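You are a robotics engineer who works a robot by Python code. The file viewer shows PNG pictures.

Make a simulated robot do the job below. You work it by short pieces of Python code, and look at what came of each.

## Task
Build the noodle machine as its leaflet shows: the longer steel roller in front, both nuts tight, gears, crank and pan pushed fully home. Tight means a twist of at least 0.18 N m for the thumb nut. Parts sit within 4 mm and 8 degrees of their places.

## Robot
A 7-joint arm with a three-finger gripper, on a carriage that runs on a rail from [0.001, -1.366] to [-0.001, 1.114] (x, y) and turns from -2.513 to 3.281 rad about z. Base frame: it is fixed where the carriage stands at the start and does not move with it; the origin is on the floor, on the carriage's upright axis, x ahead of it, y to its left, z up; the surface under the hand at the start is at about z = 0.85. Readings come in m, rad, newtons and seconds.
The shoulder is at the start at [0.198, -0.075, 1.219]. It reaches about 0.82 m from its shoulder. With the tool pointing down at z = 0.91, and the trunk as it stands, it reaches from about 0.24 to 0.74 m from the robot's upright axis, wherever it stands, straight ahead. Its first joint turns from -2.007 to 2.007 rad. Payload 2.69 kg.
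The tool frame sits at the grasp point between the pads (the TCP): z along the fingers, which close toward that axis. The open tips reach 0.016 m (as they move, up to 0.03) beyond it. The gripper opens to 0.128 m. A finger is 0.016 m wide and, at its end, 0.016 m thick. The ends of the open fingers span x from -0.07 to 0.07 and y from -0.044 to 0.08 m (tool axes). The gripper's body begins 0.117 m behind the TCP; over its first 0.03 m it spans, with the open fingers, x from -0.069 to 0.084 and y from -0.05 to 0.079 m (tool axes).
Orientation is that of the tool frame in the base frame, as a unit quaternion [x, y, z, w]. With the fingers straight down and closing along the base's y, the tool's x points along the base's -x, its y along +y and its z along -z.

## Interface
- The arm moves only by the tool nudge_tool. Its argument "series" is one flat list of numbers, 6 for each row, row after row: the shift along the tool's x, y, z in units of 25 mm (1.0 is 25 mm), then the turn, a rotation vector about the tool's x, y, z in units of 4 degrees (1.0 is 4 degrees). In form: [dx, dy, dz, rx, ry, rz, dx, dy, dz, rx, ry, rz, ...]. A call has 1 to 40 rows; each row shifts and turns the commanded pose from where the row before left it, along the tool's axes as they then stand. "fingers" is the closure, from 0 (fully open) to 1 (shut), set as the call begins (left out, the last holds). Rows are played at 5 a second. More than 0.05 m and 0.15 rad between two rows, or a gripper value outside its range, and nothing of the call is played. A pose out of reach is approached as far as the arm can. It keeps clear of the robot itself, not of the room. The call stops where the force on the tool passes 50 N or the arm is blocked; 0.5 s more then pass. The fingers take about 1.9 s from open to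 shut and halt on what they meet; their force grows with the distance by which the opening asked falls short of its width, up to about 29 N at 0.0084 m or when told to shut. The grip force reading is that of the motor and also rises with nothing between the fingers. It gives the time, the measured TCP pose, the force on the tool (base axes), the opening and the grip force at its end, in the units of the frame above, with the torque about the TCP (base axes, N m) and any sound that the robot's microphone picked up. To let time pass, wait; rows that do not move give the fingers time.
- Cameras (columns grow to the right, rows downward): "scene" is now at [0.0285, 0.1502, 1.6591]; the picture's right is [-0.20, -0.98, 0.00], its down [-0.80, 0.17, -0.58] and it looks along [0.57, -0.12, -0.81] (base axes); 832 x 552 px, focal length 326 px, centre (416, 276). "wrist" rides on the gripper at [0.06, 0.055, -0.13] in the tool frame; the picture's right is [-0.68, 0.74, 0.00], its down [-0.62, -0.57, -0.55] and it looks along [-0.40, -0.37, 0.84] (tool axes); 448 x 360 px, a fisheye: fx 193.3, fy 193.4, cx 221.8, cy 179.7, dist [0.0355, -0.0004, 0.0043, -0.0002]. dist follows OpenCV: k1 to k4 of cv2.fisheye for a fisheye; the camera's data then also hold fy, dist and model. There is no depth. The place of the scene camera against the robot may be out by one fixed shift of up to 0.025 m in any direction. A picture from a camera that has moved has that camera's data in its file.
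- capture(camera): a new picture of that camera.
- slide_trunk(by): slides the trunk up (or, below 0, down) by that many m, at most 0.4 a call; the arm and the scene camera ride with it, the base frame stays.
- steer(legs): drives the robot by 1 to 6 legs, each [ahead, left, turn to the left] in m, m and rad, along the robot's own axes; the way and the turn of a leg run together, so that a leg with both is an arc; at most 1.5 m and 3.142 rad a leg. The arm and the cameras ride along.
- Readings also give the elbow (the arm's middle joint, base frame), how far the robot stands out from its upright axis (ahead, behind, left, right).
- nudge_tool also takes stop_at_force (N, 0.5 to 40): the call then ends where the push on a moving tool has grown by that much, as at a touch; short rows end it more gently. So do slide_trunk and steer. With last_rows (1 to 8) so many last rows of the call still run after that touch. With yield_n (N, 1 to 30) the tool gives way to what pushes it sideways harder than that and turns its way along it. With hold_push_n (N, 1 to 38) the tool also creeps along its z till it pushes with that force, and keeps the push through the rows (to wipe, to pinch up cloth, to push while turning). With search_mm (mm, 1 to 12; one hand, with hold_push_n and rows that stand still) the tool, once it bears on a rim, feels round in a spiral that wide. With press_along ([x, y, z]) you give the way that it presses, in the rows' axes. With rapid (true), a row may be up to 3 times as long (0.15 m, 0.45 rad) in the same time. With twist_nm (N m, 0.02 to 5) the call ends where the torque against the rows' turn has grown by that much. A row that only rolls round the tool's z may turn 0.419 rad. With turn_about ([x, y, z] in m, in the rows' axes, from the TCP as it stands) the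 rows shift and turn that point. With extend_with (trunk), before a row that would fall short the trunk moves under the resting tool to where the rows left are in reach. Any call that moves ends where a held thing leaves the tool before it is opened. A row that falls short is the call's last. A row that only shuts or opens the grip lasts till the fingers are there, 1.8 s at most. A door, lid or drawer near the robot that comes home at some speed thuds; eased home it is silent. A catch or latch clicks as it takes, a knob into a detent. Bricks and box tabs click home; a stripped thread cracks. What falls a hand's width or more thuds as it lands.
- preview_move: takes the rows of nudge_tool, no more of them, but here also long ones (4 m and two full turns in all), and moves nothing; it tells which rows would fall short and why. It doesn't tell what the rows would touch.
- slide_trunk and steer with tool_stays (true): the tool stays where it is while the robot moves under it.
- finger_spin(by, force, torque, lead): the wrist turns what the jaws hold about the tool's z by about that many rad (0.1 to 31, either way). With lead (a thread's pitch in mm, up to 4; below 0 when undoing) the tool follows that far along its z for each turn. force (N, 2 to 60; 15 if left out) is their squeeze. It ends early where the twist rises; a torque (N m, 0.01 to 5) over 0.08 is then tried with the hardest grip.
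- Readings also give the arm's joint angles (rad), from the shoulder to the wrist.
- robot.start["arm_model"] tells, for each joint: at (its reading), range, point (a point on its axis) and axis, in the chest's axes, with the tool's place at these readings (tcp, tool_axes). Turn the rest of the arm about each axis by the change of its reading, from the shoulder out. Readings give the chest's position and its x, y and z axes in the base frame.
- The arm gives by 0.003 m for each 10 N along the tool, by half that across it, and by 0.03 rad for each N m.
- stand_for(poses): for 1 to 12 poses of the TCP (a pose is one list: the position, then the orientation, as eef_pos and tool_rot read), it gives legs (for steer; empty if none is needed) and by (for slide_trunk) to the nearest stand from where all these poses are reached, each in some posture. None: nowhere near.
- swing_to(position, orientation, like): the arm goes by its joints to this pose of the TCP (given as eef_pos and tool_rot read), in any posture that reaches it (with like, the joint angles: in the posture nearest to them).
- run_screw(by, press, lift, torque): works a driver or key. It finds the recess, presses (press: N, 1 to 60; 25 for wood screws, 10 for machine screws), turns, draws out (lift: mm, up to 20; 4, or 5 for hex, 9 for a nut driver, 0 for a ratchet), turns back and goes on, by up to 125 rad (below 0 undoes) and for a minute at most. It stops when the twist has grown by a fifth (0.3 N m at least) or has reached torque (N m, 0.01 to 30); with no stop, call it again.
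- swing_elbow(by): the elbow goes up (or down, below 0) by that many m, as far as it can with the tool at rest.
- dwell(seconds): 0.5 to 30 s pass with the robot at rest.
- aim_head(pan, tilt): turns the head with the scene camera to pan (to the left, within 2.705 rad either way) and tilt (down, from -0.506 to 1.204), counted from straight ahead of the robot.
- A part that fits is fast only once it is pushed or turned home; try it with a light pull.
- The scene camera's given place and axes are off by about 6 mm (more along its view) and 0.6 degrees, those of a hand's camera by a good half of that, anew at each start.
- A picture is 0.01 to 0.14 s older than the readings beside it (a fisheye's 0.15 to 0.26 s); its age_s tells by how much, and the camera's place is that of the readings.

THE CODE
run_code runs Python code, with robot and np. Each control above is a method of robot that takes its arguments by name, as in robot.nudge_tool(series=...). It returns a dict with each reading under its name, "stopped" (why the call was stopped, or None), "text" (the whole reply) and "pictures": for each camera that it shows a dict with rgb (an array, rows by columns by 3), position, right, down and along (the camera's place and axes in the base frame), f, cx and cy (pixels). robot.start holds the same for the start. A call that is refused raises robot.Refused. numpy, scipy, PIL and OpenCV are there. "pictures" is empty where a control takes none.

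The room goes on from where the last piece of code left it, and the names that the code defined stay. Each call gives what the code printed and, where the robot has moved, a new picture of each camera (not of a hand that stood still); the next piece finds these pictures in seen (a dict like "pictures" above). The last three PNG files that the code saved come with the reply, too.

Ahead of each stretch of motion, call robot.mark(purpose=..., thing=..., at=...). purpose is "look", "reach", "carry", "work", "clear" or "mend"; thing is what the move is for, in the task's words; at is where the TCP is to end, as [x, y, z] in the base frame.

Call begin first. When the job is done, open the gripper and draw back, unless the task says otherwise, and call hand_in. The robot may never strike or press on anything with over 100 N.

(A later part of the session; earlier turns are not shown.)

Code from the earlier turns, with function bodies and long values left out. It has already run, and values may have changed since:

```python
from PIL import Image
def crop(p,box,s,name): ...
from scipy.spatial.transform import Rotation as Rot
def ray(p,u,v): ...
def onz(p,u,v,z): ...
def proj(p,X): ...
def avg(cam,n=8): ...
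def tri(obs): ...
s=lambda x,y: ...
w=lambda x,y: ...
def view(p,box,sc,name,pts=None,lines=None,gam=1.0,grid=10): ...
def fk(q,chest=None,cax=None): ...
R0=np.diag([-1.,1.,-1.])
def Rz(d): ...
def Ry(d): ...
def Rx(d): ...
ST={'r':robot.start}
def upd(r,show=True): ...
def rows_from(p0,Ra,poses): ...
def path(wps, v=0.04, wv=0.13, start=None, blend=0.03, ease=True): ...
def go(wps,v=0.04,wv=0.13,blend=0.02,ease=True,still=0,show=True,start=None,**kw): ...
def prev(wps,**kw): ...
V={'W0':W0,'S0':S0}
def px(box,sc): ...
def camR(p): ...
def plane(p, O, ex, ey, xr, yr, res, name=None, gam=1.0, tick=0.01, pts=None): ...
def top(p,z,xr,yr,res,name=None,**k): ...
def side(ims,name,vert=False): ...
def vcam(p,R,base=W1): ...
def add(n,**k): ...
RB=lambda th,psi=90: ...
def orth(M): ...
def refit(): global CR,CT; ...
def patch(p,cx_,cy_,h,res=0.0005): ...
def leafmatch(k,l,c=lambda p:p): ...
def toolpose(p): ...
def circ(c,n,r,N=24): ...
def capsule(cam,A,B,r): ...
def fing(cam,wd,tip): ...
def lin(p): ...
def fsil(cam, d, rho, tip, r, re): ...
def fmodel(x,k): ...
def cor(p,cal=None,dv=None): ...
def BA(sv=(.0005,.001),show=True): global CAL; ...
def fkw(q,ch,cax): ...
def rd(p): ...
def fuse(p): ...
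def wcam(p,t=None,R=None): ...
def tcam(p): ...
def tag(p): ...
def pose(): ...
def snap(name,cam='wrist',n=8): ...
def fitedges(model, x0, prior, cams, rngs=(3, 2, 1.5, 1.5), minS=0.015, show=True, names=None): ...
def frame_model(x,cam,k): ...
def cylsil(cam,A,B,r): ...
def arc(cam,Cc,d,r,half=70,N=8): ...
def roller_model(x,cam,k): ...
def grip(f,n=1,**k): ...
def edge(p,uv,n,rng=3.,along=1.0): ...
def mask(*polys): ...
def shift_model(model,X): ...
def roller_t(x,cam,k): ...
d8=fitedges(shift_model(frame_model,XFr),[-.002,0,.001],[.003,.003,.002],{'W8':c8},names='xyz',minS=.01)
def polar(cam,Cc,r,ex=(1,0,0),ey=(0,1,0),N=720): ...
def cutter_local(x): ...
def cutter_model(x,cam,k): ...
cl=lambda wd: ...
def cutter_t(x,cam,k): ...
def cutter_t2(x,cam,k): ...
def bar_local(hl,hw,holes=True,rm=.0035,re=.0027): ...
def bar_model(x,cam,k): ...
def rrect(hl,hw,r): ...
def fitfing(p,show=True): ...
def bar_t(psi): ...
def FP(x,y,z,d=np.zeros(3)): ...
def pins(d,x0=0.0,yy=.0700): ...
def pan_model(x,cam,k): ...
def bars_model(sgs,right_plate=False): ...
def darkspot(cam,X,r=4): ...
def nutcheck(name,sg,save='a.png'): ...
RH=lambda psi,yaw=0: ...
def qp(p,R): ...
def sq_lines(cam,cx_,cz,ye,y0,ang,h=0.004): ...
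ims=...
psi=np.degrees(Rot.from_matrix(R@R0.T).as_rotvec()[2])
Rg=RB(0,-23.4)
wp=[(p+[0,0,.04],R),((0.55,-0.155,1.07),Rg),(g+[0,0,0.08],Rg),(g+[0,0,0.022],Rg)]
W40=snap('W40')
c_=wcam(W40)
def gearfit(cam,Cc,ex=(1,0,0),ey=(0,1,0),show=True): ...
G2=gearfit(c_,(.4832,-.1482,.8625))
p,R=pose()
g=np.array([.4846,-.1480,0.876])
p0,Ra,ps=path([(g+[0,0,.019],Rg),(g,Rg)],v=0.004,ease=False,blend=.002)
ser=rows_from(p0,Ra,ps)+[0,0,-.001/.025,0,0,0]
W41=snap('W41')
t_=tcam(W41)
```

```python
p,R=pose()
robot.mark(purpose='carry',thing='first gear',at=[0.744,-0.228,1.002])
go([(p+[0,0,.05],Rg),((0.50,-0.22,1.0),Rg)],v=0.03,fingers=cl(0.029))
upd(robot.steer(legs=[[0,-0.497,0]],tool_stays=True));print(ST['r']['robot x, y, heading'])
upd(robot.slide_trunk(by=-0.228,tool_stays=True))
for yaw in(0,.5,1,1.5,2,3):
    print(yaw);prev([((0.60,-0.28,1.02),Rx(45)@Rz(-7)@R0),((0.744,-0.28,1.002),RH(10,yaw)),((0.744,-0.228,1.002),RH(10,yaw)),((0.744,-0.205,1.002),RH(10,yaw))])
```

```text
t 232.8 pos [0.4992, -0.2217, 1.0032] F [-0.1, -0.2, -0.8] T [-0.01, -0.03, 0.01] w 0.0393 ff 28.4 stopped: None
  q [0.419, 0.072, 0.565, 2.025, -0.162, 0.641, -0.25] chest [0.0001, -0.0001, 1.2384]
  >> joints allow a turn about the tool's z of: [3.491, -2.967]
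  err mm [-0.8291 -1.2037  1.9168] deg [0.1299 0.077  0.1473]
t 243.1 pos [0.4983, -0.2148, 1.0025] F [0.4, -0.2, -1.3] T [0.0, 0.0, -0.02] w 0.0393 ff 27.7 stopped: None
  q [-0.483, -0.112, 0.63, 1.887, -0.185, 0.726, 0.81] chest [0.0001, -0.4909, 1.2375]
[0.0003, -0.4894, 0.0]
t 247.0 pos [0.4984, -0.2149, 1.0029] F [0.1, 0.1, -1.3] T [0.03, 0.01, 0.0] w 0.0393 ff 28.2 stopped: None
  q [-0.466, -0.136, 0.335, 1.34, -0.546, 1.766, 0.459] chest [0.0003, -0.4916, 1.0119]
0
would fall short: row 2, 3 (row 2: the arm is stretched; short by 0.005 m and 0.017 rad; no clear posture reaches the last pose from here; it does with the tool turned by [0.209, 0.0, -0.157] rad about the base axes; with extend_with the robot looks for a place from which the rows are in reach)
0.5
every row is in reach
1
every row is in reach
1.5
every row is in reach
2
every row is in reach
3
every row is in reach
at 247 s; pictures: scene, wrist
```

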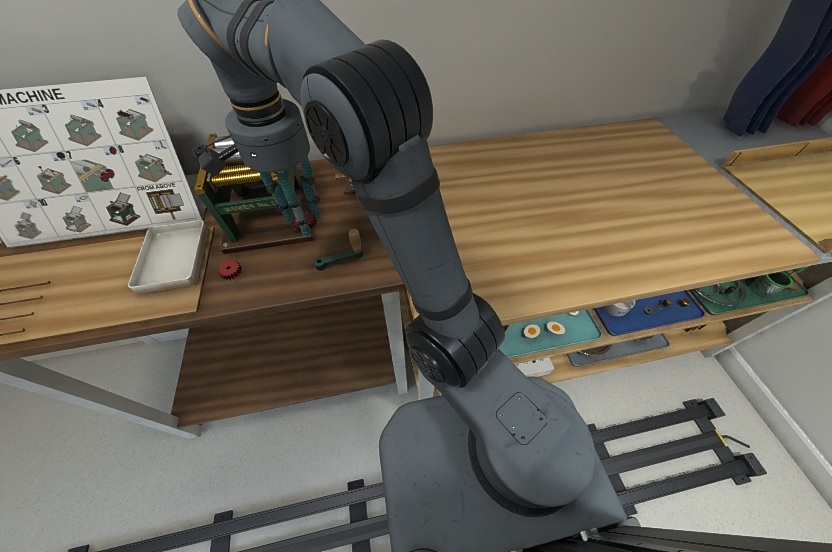

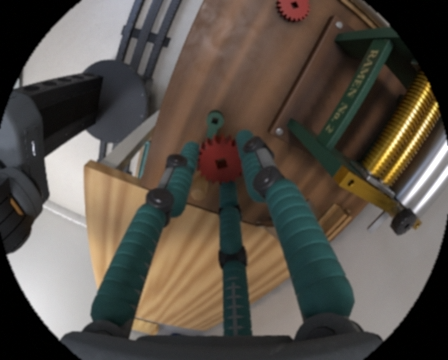

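```python
Ri=RH(10,1.2)
go([((0.60,-0.28,1.02),Rx(50)@Rz(-5)@R0),((0.7425,-0.278,1.002),Ri)],v=0.03,still=1)
W42=snap('W42');S42=snap('S42','scene');c_=wcam(W42)
def side_model(x,cam,k):
    d=x[:3];L=[]
    L+=[[FP(a_,-.077,z_,d),FP(a_+.03,-.077,z_,d)] for a_ in np.arange(-.09,.07,.03) for z_ in(0.,.0103)]
    L+=[[FP(a_,-.063,.0103,d),FP(a_+.03,-.063,.0103,d)] for a_ in (-.09,-.06,.025,.06)]
    L+=[[FP(xx,-.077,.001,d),FP(xx,-.077,.009,d)] for xx in(-.0936,.0946)]+[[FP(xx,-.076,.0103,d),FP(xx,-.064,.0103,d)] for xx in(-.0936,.0946)]
    L+=[[FP(-.0935,-.077,z_,d),FP(-.0935,-.077,z_-.03,d)] for z_ in(-.002,-.035,-.07)]
    return L
def shafts(x,cam,k):
    return sq_lines(cam,x[0],x[1],x[2],x[2]+.016,x[3])+sq_lines(cam,x[4],x[5],x[6],x[6]+.034,x[7])
xs0=[.7445,1.002,-.197,np.radians(28),.7035,1.002,-.216,np.radians(1)]
view(c_,(90,20,350,230),5,'a.png',lines=side_model(np.array([-.0015,0,.0015]),0,0)+shafts(xs0,c_,0),gam=.6)
```

```text
t 250.4 pos [0.7422, -0.2779, 1.0036] F [-0.2, -0.3, -0.8] T [-0.05, 0.01, 0.01] w 0.0393 ff 28.6 stopped: None
  q [0.136, -0.047, 1.374, 0.482, 0.894, 1.998, -1.119] chest [0.0, -0.4917, 1.012]
  >> joints allow a turn about the tool's z of: [4.014, -2.094]
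  err mm [-0.3277 -0.1729  0.6697] deg [ 0.102   0.0758 -0.249 ]
at 250 s; pictures: scene, wrist, a.png
```

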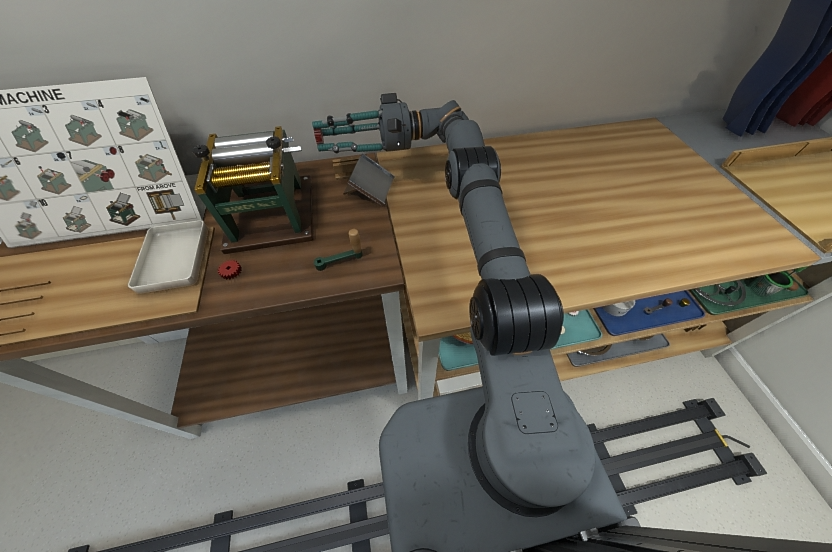

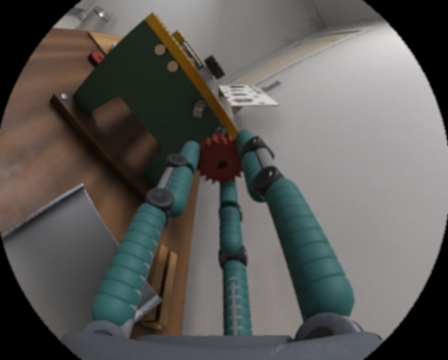

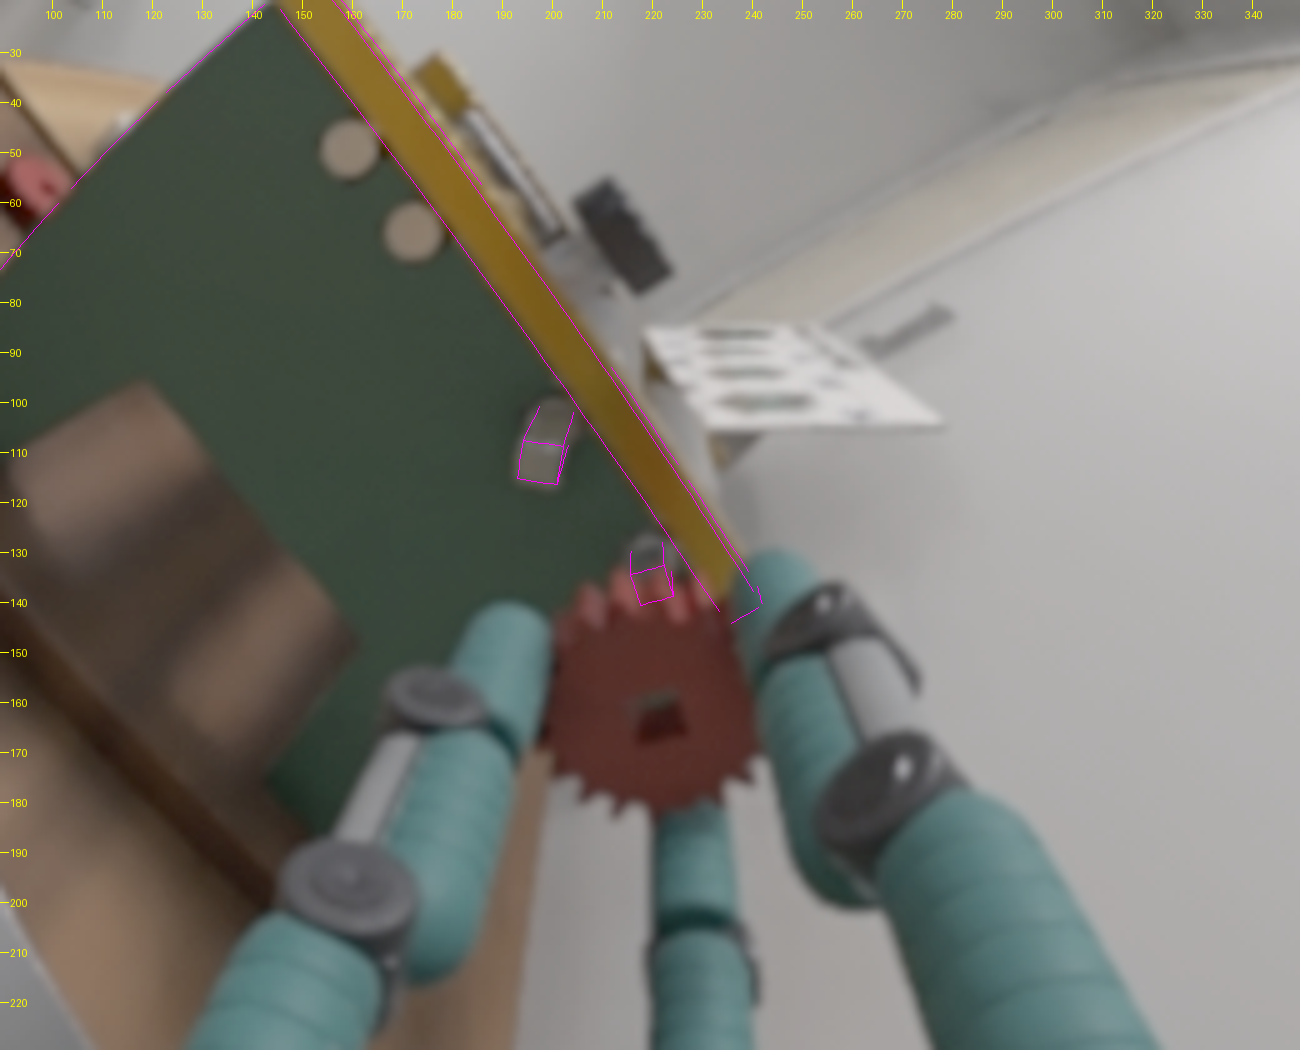

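```python
MG=[[(190,136),(165,152),(140,190),(85,360),(135,360),(192,215),(203,150)],[(215,168),(215,360),(256,360),(240,168)],[(240,126),(232,136),(238,200),(265,210),(290,360),(370,360),(305,180),(272,135),(252,126)],[(196,140),(212,131),(235,131),(245,170),(225,188),(195,175)]]
def side_model(x,cam,k):
    d=x[:3];L=[]
    L+=[[FP(a_,-.077,0,d),FP(a_+.02,-.077,0,d)] for a_ in (-.09,-.02,0,.037)]
    L+=[[FP(xx,-.077,.001,d),FP(xx,-.077,.009,d)] for xx in(-.0936,.0946)]
    L+=[[FP(-.0935,-.077,z_,d),FP(-.0935,-.077,z_-.03,d)] for z_ in(-.002,-.035,-.07)]
    L+=[circ(FP(xx+x[3],-.0780,-.0065,d),(0,1,0),.006,12) for xx in(-.0278,-.0523)]
    return L
c42=wcam(W42);c42['mask']=mask(*MG)
d42=fitedges(side_model,[-.0015,0,.0015,0],[.003,.002,.003,.001],{'a':c42},names='xyzc')
xs=fitedges(shafts,xs0,[.002,.002,.0003,.1,.002,.002,.0003,.1],{'a':c42},names='x z y a x z y a'.split(),rngs=(1.5,1.5,1),minS=.01)
def hole_model(x,cam,k):
    cs_=[np.array([x[0]+x[4]*2**.5*np.cos(x[3]+i*np.pi/2),x[1]+x[4]*2**.5*np.sin(x[3]+i*np.pi/2),x[2]]) for i in range(5)]
    return [[.85*cs_[i]+.15*cs_[i+1],.15*cs_[i]+.85*cs_[i+1]] for i in range(4)]
for k in('W41','W42'):
    xh=fitedges(hole_model,[0,0,.0158,np.radians(-18),.0042],[.001,.001,.0003,.1,.001],{'a':tcam(V[k])},names='x y z a h'.split(),rngs=(1.5,1.5,1),minS=.008)
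print(FP(.0678,-.097,-.0065,d42[:3]),FP(.0267,-.116,-.0065,d42[:3]))
p,R=pose();print('gear front centre',p+R@[xh[0],xh[1],.030])
view(c42,(180,90,250,180),14,'a.png',lines=side_model(d42,0,0)+shafts(xs,c42,0),gam=.55,grid=5)
view(c42,(180,90,250,180),14,'b.png',gam=.55,grid=5)
view(S42,(260,100,400,215),9,'c.png',gam=.7)
```

```text
x=-0.8(0.8) y=-2.6(1.9) z=2.1(0.3) c=-1.2(0.5) med 0.22
x=743.8(1.9) z=1002.2(1.2) y=-197.0(0.3) a=455.1(104.2) x=703.3(0.3) z=1002.1(0.3) y=-216.1(0.3) a=-40.6(47.2) med 0.12
x=-0.5(0.2) y=0.2(0.2) z=15.8(0.3) a=-317.8(47.9) h=4.3(0.1) med 0.03
x=-1.6(0.2) y=0.3(0.2) z=15.8(0.3) a=-277.4(73.1) h=3.6(0.1) med 0.28
[ 0.7454 -0.1993  1.0024] [ 0.7043 -0.2185  1.0024]
gear front centre [ 0.7445 -0.2482  1.0033]
at 250 s; pictures: a.png, b.png, c.png
```

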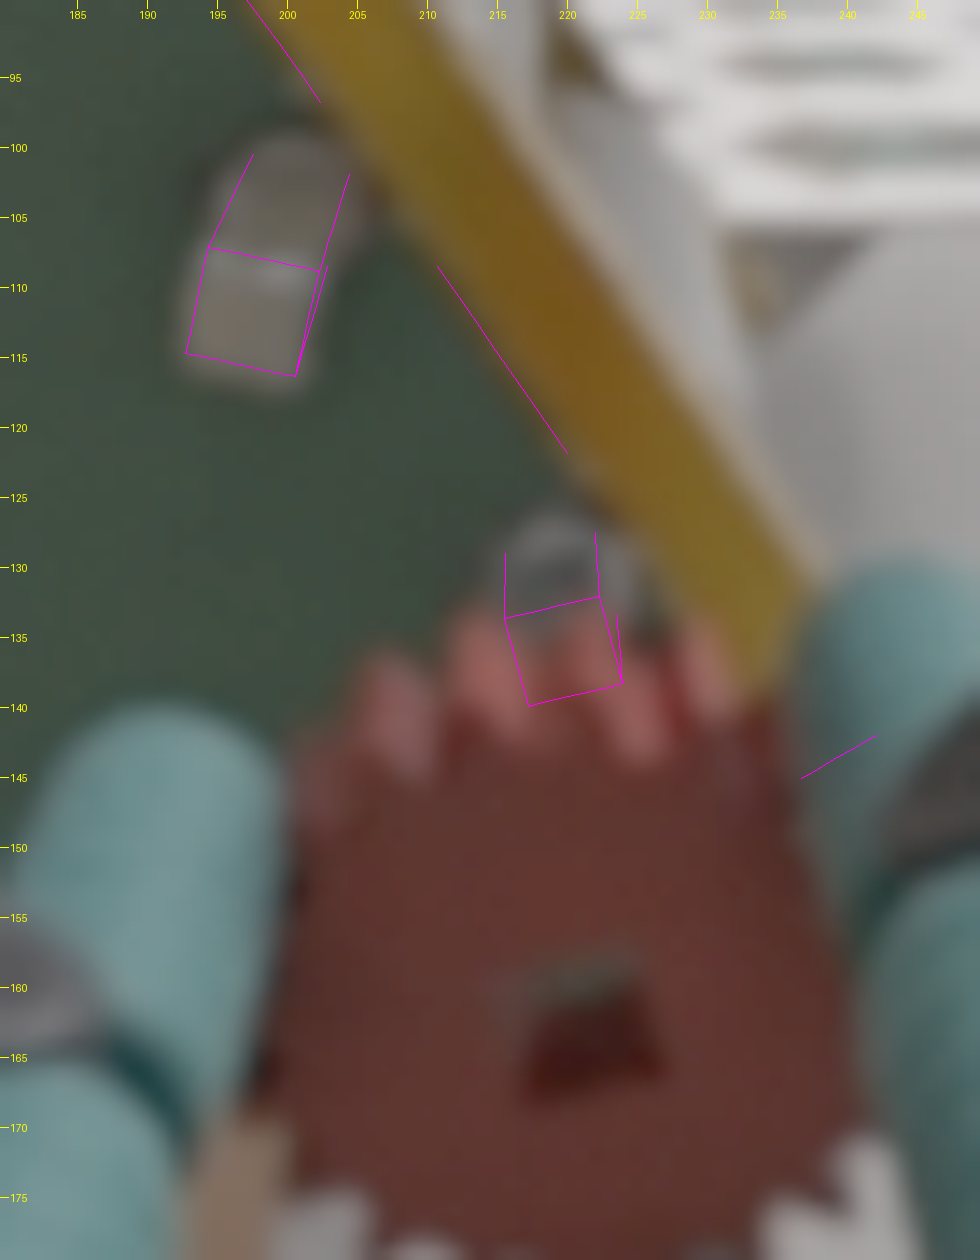

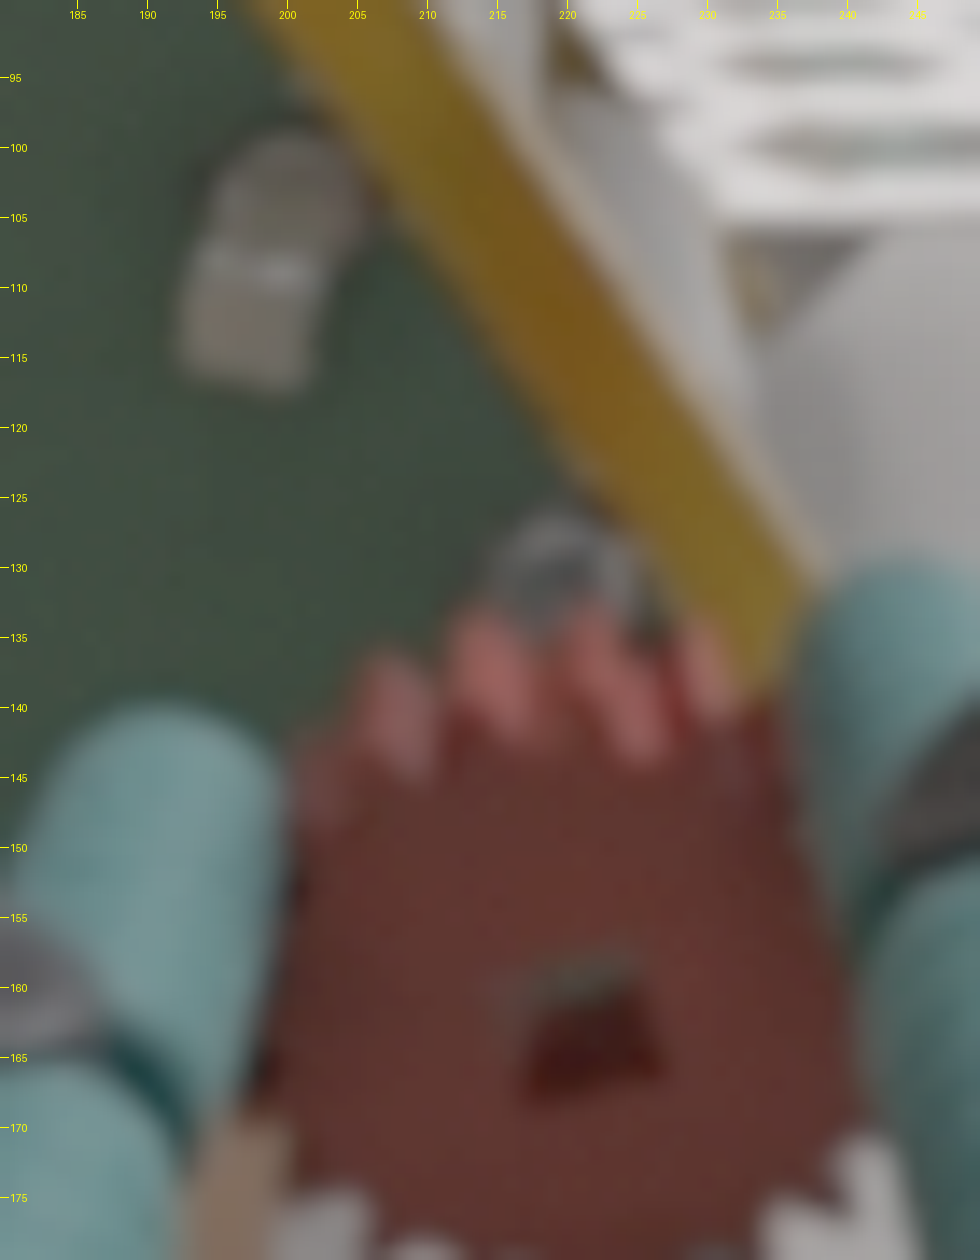

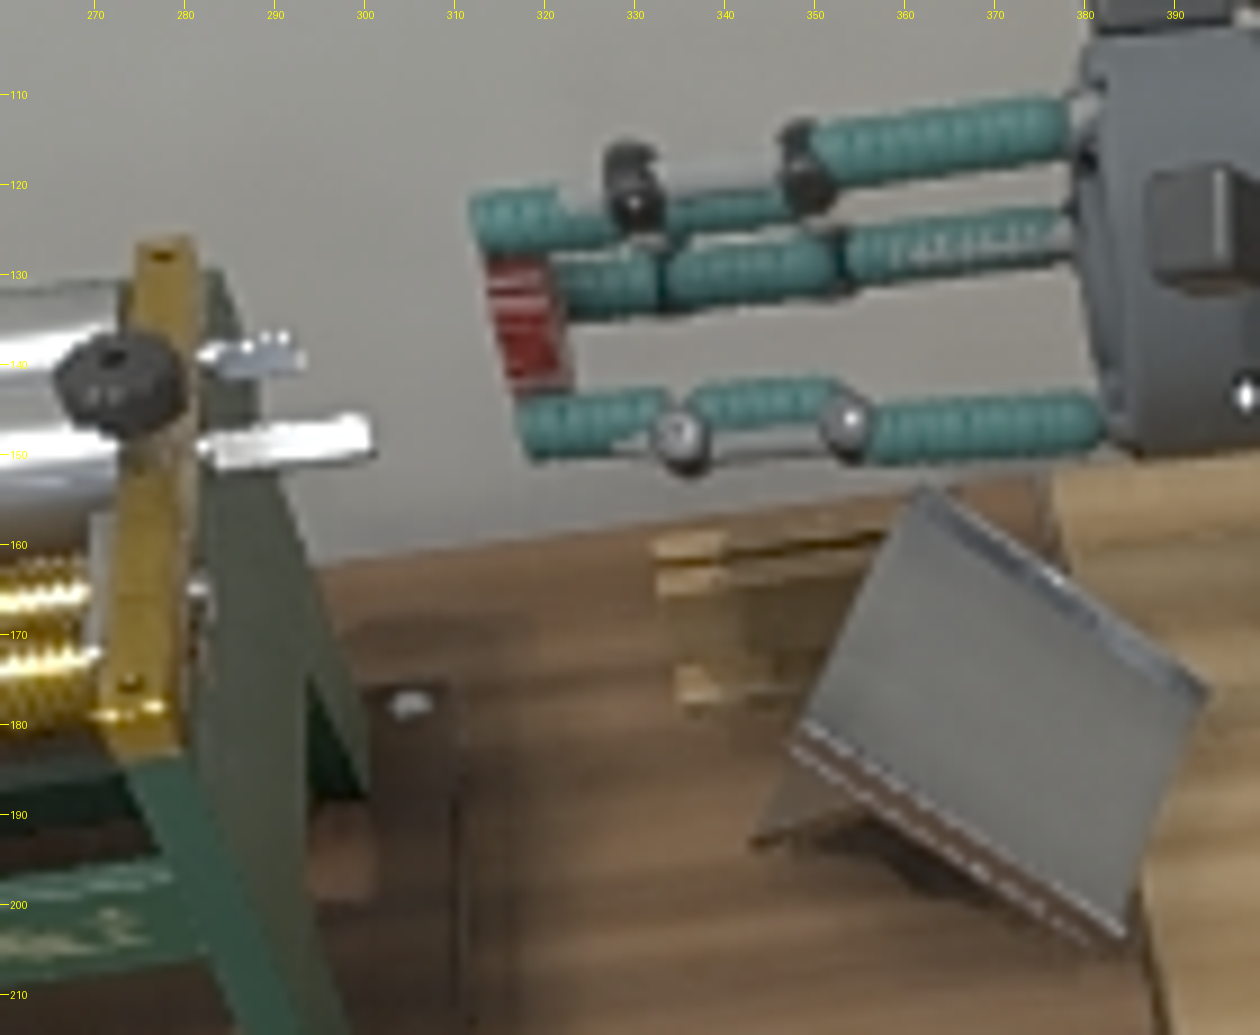

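```python
def ony(c,u,v,y): d=ray(c,u,v);return c['position']+d*(y-c['position'][1])/d[1]
J=ony(c42,219.3,131.3,-.1800);print(J, ony(c42,197.5,112.0,-.218))
p,R=pose()
tgt=np.array([(J[0]+.7442)/2,-.199,(J[2]+1.0025)/2]);print(tgt)
e=tgt-Ri@[0,0,.030]
robot.mark(purpose='work',thing='first gear',at=list(e+[0,.02,0]))
go([(e+[0,-.008,0],Ri)],v=0.015)
p,R=pose()
go([(e+[0,-.003,0],Ri),(e+[0,.012,0],Ri)],v=0.002,ease=False,blend=.001,stop_at_force=3)
p,R=pose();print('gear front centre',p+R@[0,0,.030])
W43=snap('W43');S43=snap('S43','scene');c_=wcam(W43);c_['mask']=mask(*MG)
d_=fitedges(side_model,d42,[.003,.0005,.003,.0001],{'a':c_},names='xyzc')
view(c_,(150,70,270,200),8,'a.png',lines=side_model(d_,0,0),gam=.55)
view(S43,(255,100,345,175),12,'b.png',gam=.7)
```

```text
[ 0.7439 -0.18    1.0017] [ 0.7031 -0.218   1.0025]
[ 0.7441 -0.199   1.0021]
t 251.8 pos [0.7452, -0.237, 1.0002] F [0.7, -0.3, -1.3] T [-0.06, -0.05, 0.0] w 0.0393 ff 28.6 stopped: None
  q [0.079, -0.052, 1.363, 0.506, 0.949, 1.915, -1.089] chest [0.0003, -0.4916, 1.012]
  >> joints allow a turn about the tool's z of: [4.014, -2.094]
  err mm [ 1.0049  0.2843 -1.7467] deg [-0.2003  0.0043 -0.0667]
t 254.1 pos [0.7434, -0.2271, 1.0021] F [0.6, -0.9, -1.9] T [-0.12, -0.02, 0.01] w 0.0393 ff 28.2 stopped: stopped in row 9: the force on the tool changed by as much as was asked; the commanded pose now lies on the row's line, as far along as the tool got
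  q [0.068, -0.056, 1.354, 0.515, 0.96, 1.899, -1.082] chest [0.0005, -0.4916, 1.012]
  >> joints allow a turn about the tool's z of: [4.014, -2.094]
  >> stopped in row 9: the force on the tool changed by as much as was asked; the commanded pose now lies on the row's line, as far along as the tool got
  err mm [ -0.299  -10.2157  -0.2024] deg [-0.2046  0.0847  0.1375]
gear front centre [ 0.7437 -0.1972  1.0018]
x=-0.4(0.2) y=-3.0(0.5) z=0.4(0.2) c=-1.2(0.1) med 0.19
at 254 s; pictures: scene, wrist, a.png, b.png
```

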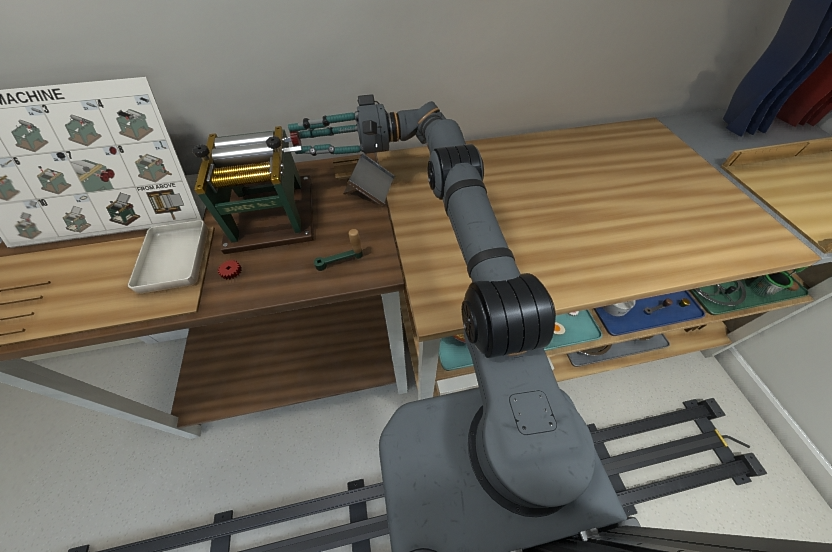

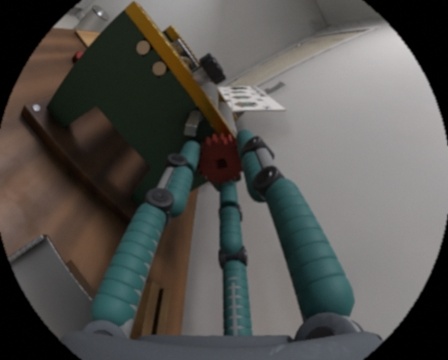

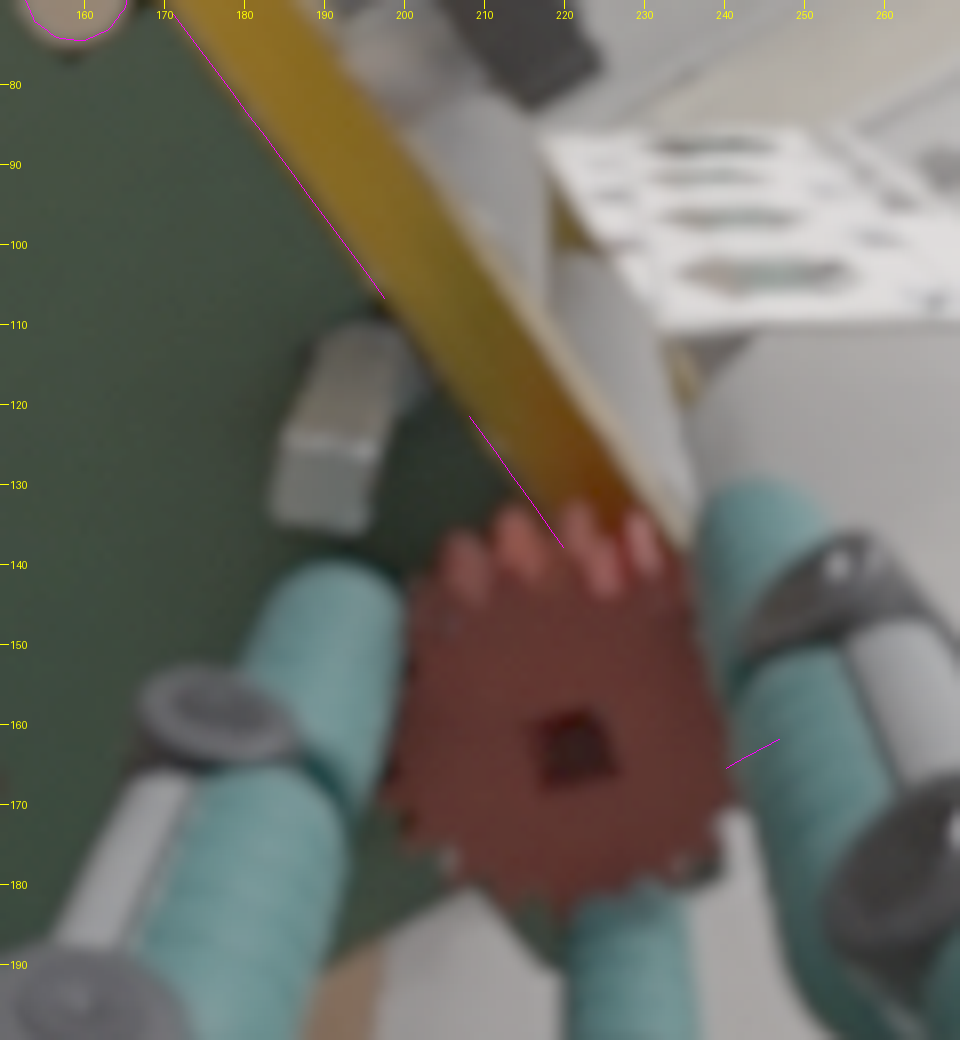

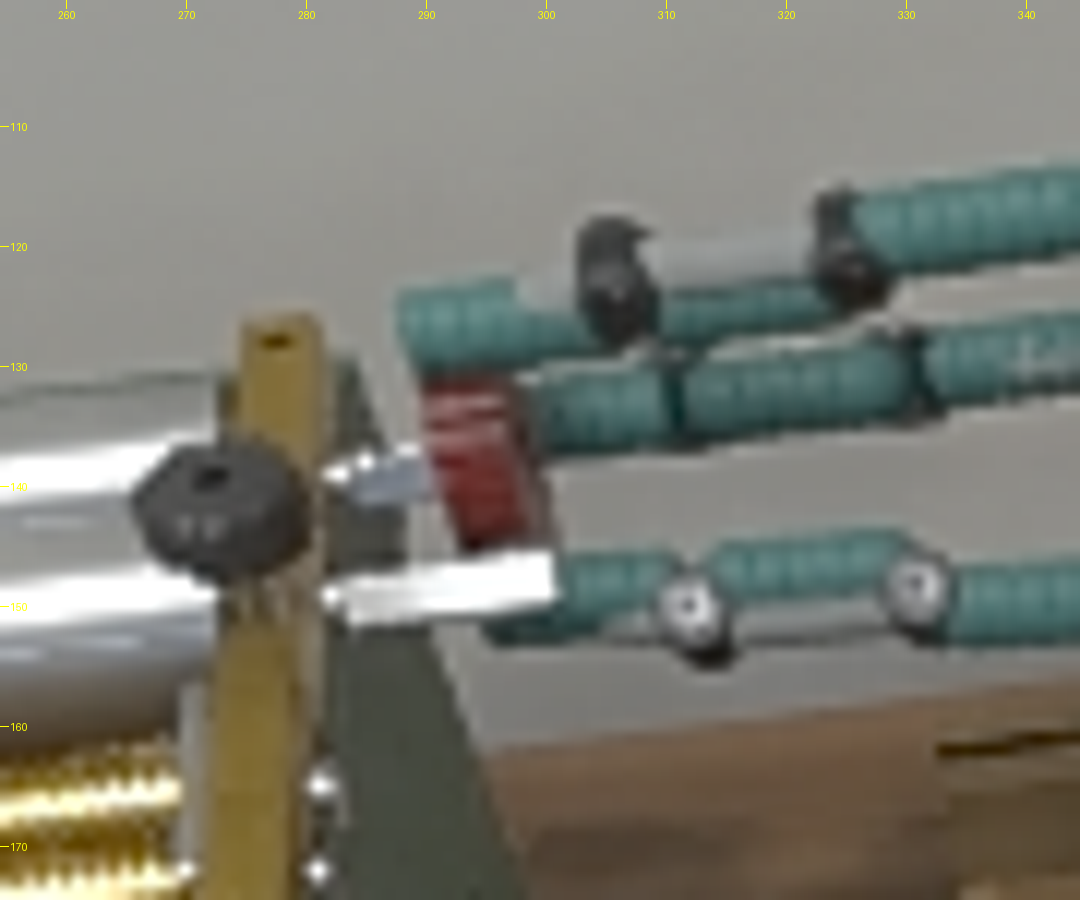

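```python
p,R=pose()
upd(robot.nudge_tool(series=[0.]*6*5,hold_push_n=14,search_mm=2))
print('moved',(pose()[0]-p)*1e3)
p,R=pose();print('gear front centre',p+R@[0,0,.030],np.degrees(Rot.from_matrix(R@Ri.T).as_rotvec()))
W44=snap('W44');S44=snap('S44','scene');c_=wcam(W44);c_['mask']=mask(*MG)
d_=fitedges(side_model,d42,[.003,.0005,.003,.0001],{'a':c_},names='xyzc')
view(c_,(150,70,270,200),8,'a.png',lines=side_model(d_,0,0),gam=.55)
view(S44,(255,100,345,175),12,'b.png',gam=.7)
```

```text
t 261.3 pos [0.7443, -0.2084, 1.0001] F [-1.6, -4.2, -1.8] T [-0.02, -0.01, 0.08] w 0.0393 ff 28.5 stopped: stopped in row 5: it sank and bears again, or is held from two sides; the commanded pose is now the measured one
  q [0.021, -0.031, 1.414, 0.405, 0.981, 1.876, -1.007] chest [0.0002, -0.492, 1.012]
  >> mean force: [0.3, -6.8, -4.18]
  >> out of reach, approached as far as the arm can: row 5 (row 5: the arm is stretched; short by 0.0 m and 0.0 rad)
  >> joints allow a turn about the tool's z of: [4.014, -2.094]
  >> the tool went since the first touch: [0.0012, 0.0186, -0.0021]
  >> stopped in row 5: it sank and bears again, or is held from two sides; the commanded pose is now the measured one
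moved [ 1.2369 19.0618 -2.3184]
gear front centre [ 0.7448 -0.1782  0.9997] [0.1719 0.7537 0.4026]
x=-0.5(0.2) y=-2.9(0.4) z=0.3(0.1) c=-1.2(0.1) med 0.21
at 261 s; pictures: scene, wrist, a.png, b.png
```

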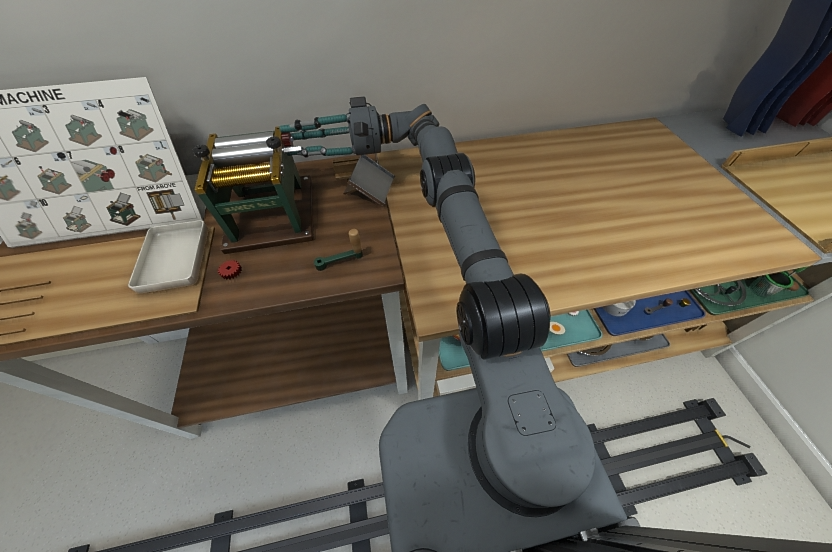

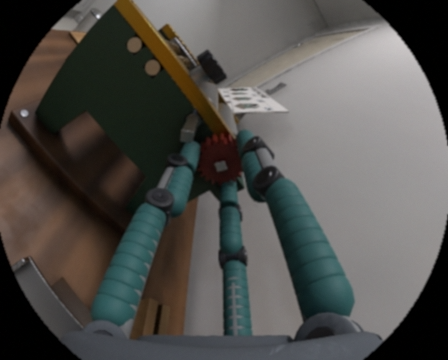

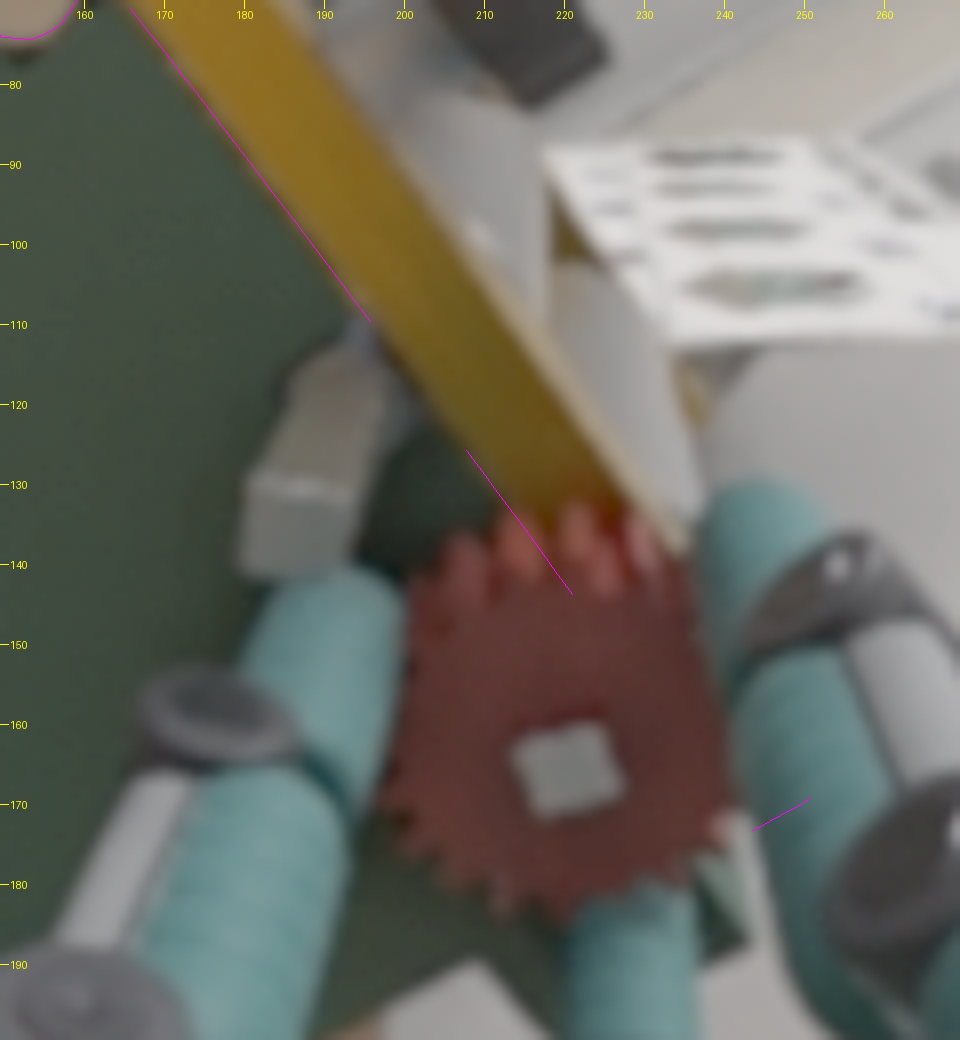

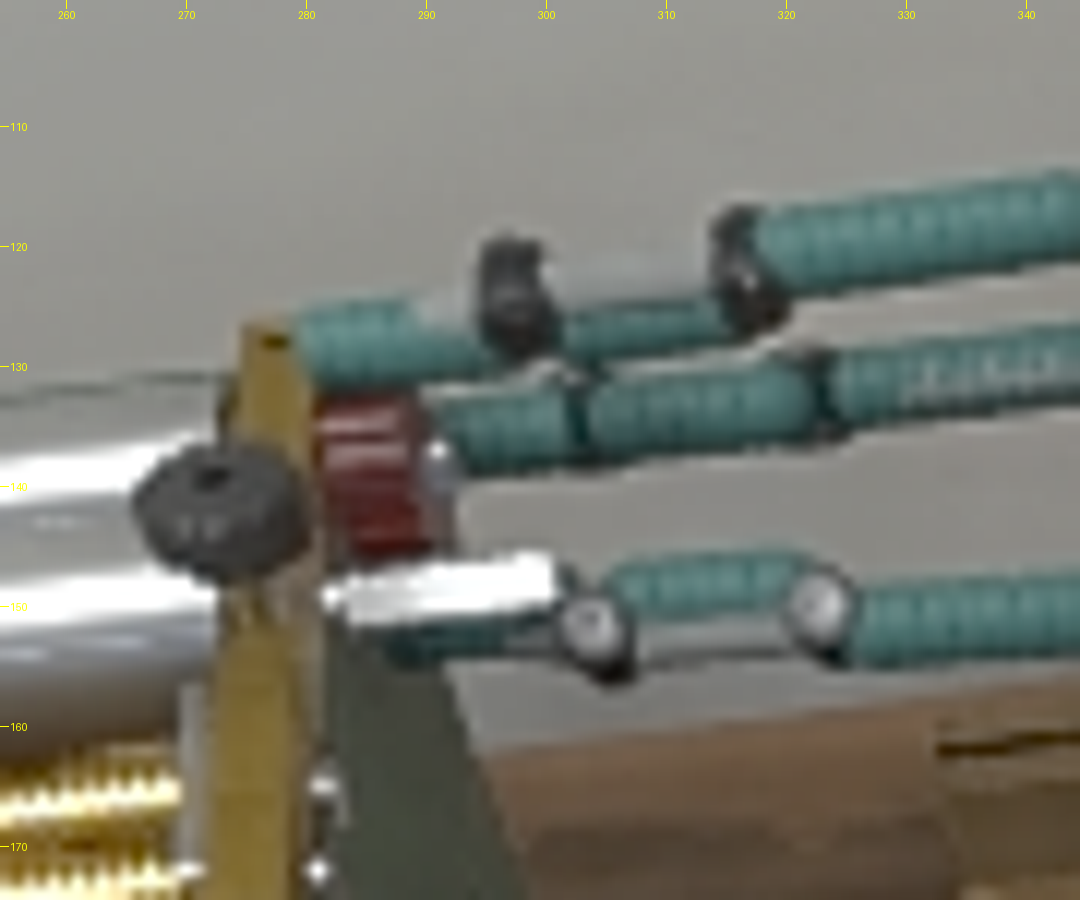

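```python
p,R=pose();home1=p.copy()
go([(p+[0,-.004,0],R)],v=0.001,ease=False,stop_at_force=9,still=2)
print('moved',(pose()[0]-p)*1e3)
W45=snap('W45');S45=snap('S45','scene')
side([Image.fromarray(V[k]['rgb']).crop((195,135,250,190)).resize((660,660),Image.BICUBIC) for k in('W44','W45')],'a.png')
side([Image.fromarray(V[k]['rgb']).crop((260,120,310,160)).resize((600,480),Image.BICUBIC) for k in('S42','S44','S45')],'b.png')
```

```text
t 262.6 pos [0.7436, -0.2115, 0.9991] F [-0.9, -0.9, 0.1] T [-0.02, 0.03, 0.0] w 0.0393 ff 28.1 stopped: None
  q [0.033, -0.044, 1.393, 0.454, 0.981, 1.878, -1.037] chest [0.0003, -0.4916, 1.012]
  >> mean force: [0.0, 0.06, -1.16]
  >> joints allow a turn about the tool's z of: [4.014, -2.094]
  err mm [-0.7499  1.4995 -0.6453] deg [-0.0105 -0.0184  0.0204]
moved [-0.7499 -2.5005 -0.6453]
at 263 s; pictures: scene, wrist, a.png, b.png
```

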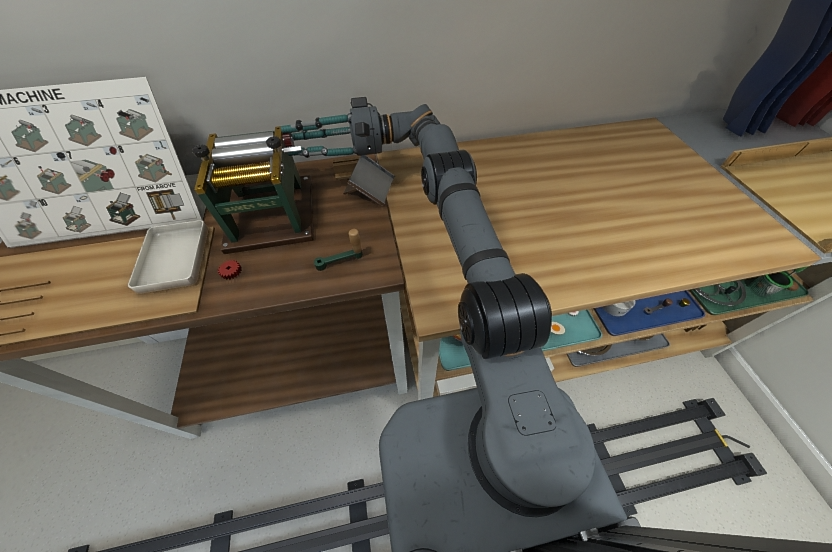

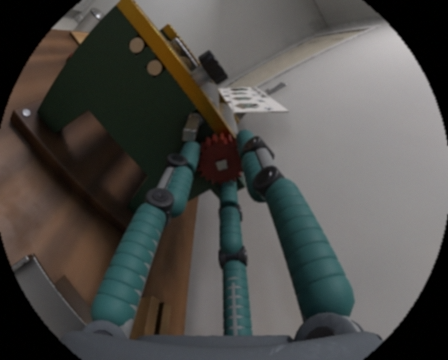

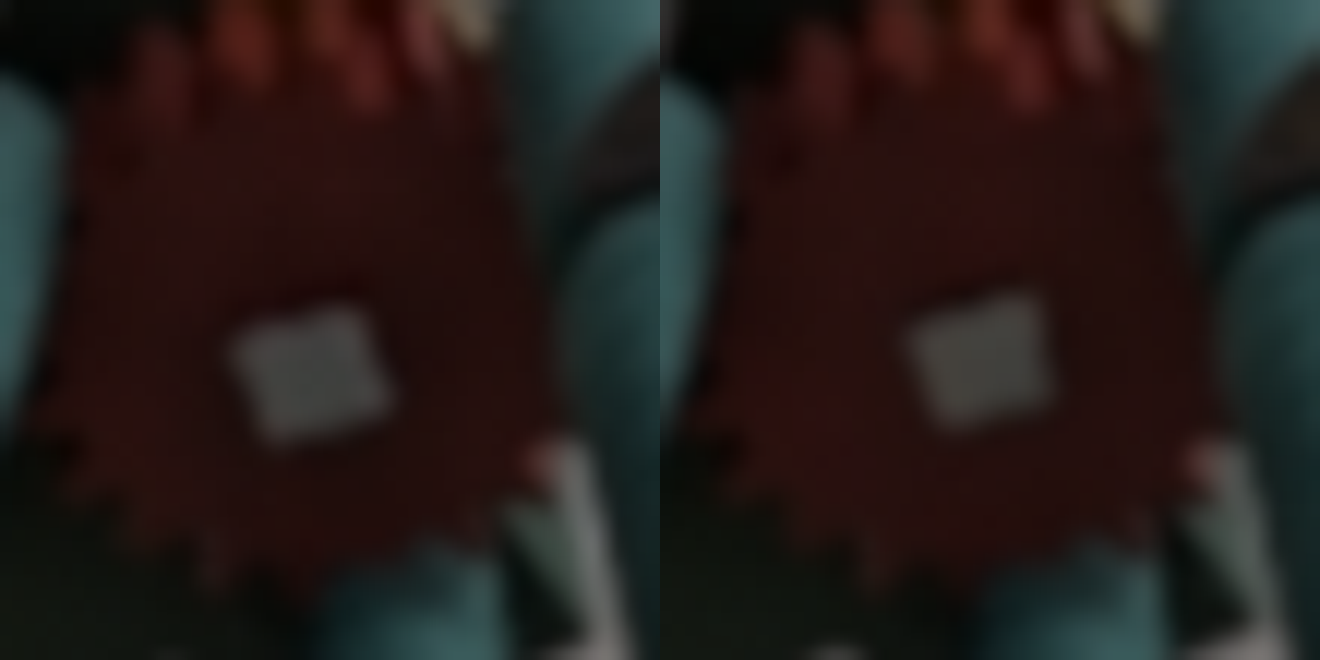

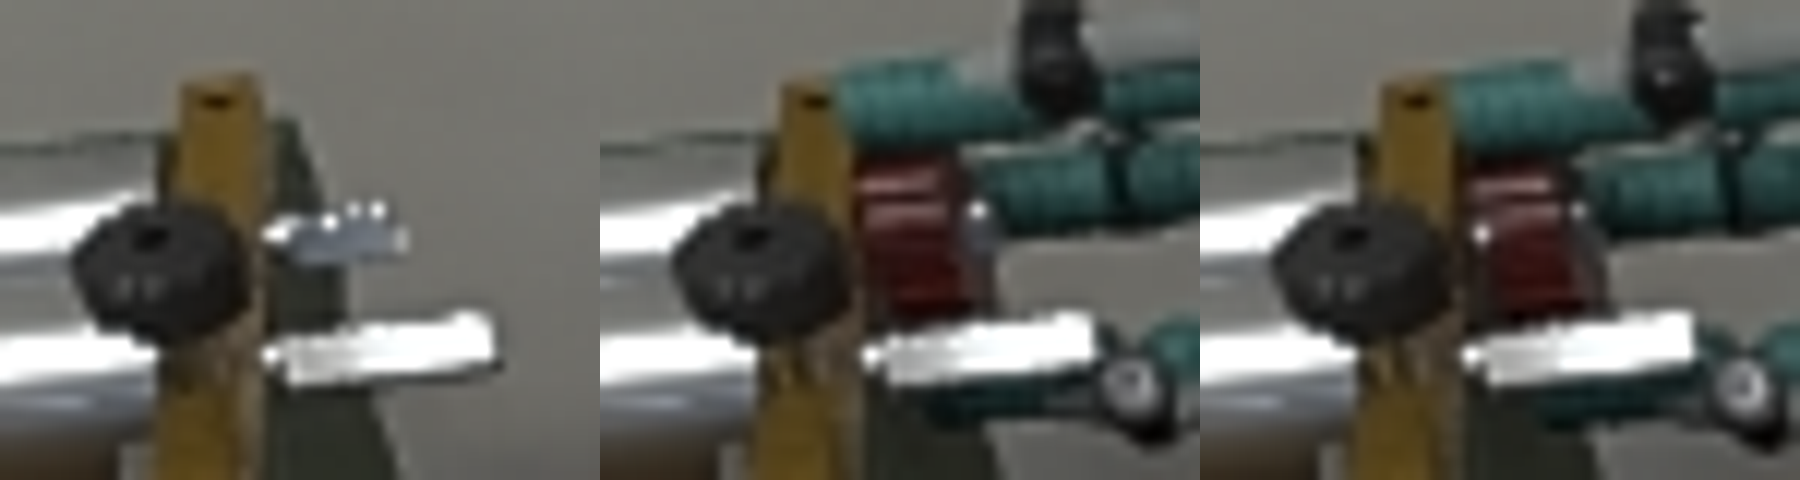

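```python
p,R=pose()
upd(robot.nudge_tool(series=[0.]*6*8,hold_push_n=24))
print('vs first home',(pose()[0]-home1)*1e3)
W46=snap('W46');S46=snap('S46','scene')
side([Image.fromarray(V[k]['rgb']).crop((195,135,250,190)).resize((660,660),Image.BICUBIC) for k in('W44','W46')],'a.png')
side([Image.fromarray(V[k]['rgb']).crop((260,120,310,160)).resize((600,480),Image.BICUBIC) for k in('S44','S46')],'b.png')
for k in('W44','W45','W46'):
    fitedges(hole_model,[-.0005,0.0002,.011,np.radians(-18),.0042],[.0002,.0002,.005,.1,.0003],{'a':tcam(V[k])},names='x y z a h'.split(),rngs=(1.5,1.5,1),minS=.008)
    c_=wcam(V[k]);c_['mask']=mask(*MG);d_=fitedges(side_model,d42,[.003,.003,.003,.0001],{'a':c_},names='xyzc');print((fuse(V[k])[0]-d_[:3])*1e3)
```

```text
t 264.4 pos [0.7461, -0.2087, 1.0003] F [-7.9, -24.5, -2.9] T [-0.17, 0.0, 0.41] w 0.0393 ff 28.3 stopped: None
  q [0.01, -0.024, 1.422, 0.384, 0.981, 1.868, -0.99] chest [-0.0022, -0.4951, 1.012]
  >> mean force: [-5.46, -16.54, -2.46]
  >> joints allow a turn about the tool's z of: [4.014, -2.094]
vs first home [0.5227 0.0637 0.0233]
x=-0.4(0.2) y=0.1(0.2) z=11.4(0.6) a=-332.0(47.1) h=4.5(0.1) med 0.09
x=-0.3(0.3) y=-3.3(0.6) z=0.4(0.2) c=-1.2(0.1) med 0.2
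[ 744.6913 -204.8948  999.2054]
x=-0.7(0.3) y=0.5(0.3) z=13.1(0.7) a=-301.8(50.3) h=4.4(0.1) med 0.07
x=-0.3(0.3) y=-3.7(0.6) z=0.4(0.2) c=-1.2(0.1) med 0.2
[ 743.9024 -206.9963  998.5184]
x=-0.6(0.2) y=0.3(0.2) z=11.4(0.5) a=-313.6(45.8) h=4.7(0.1) med 0.07
x=-0.4(0.3) y=-3.4(0.6) z=0.9(0.2) c=-1.2(0.1) med 0.24
[ 745.2704 -204.6597  998.6619]
at 264 s; pictures: scene, wrist, a.png, b.png
```

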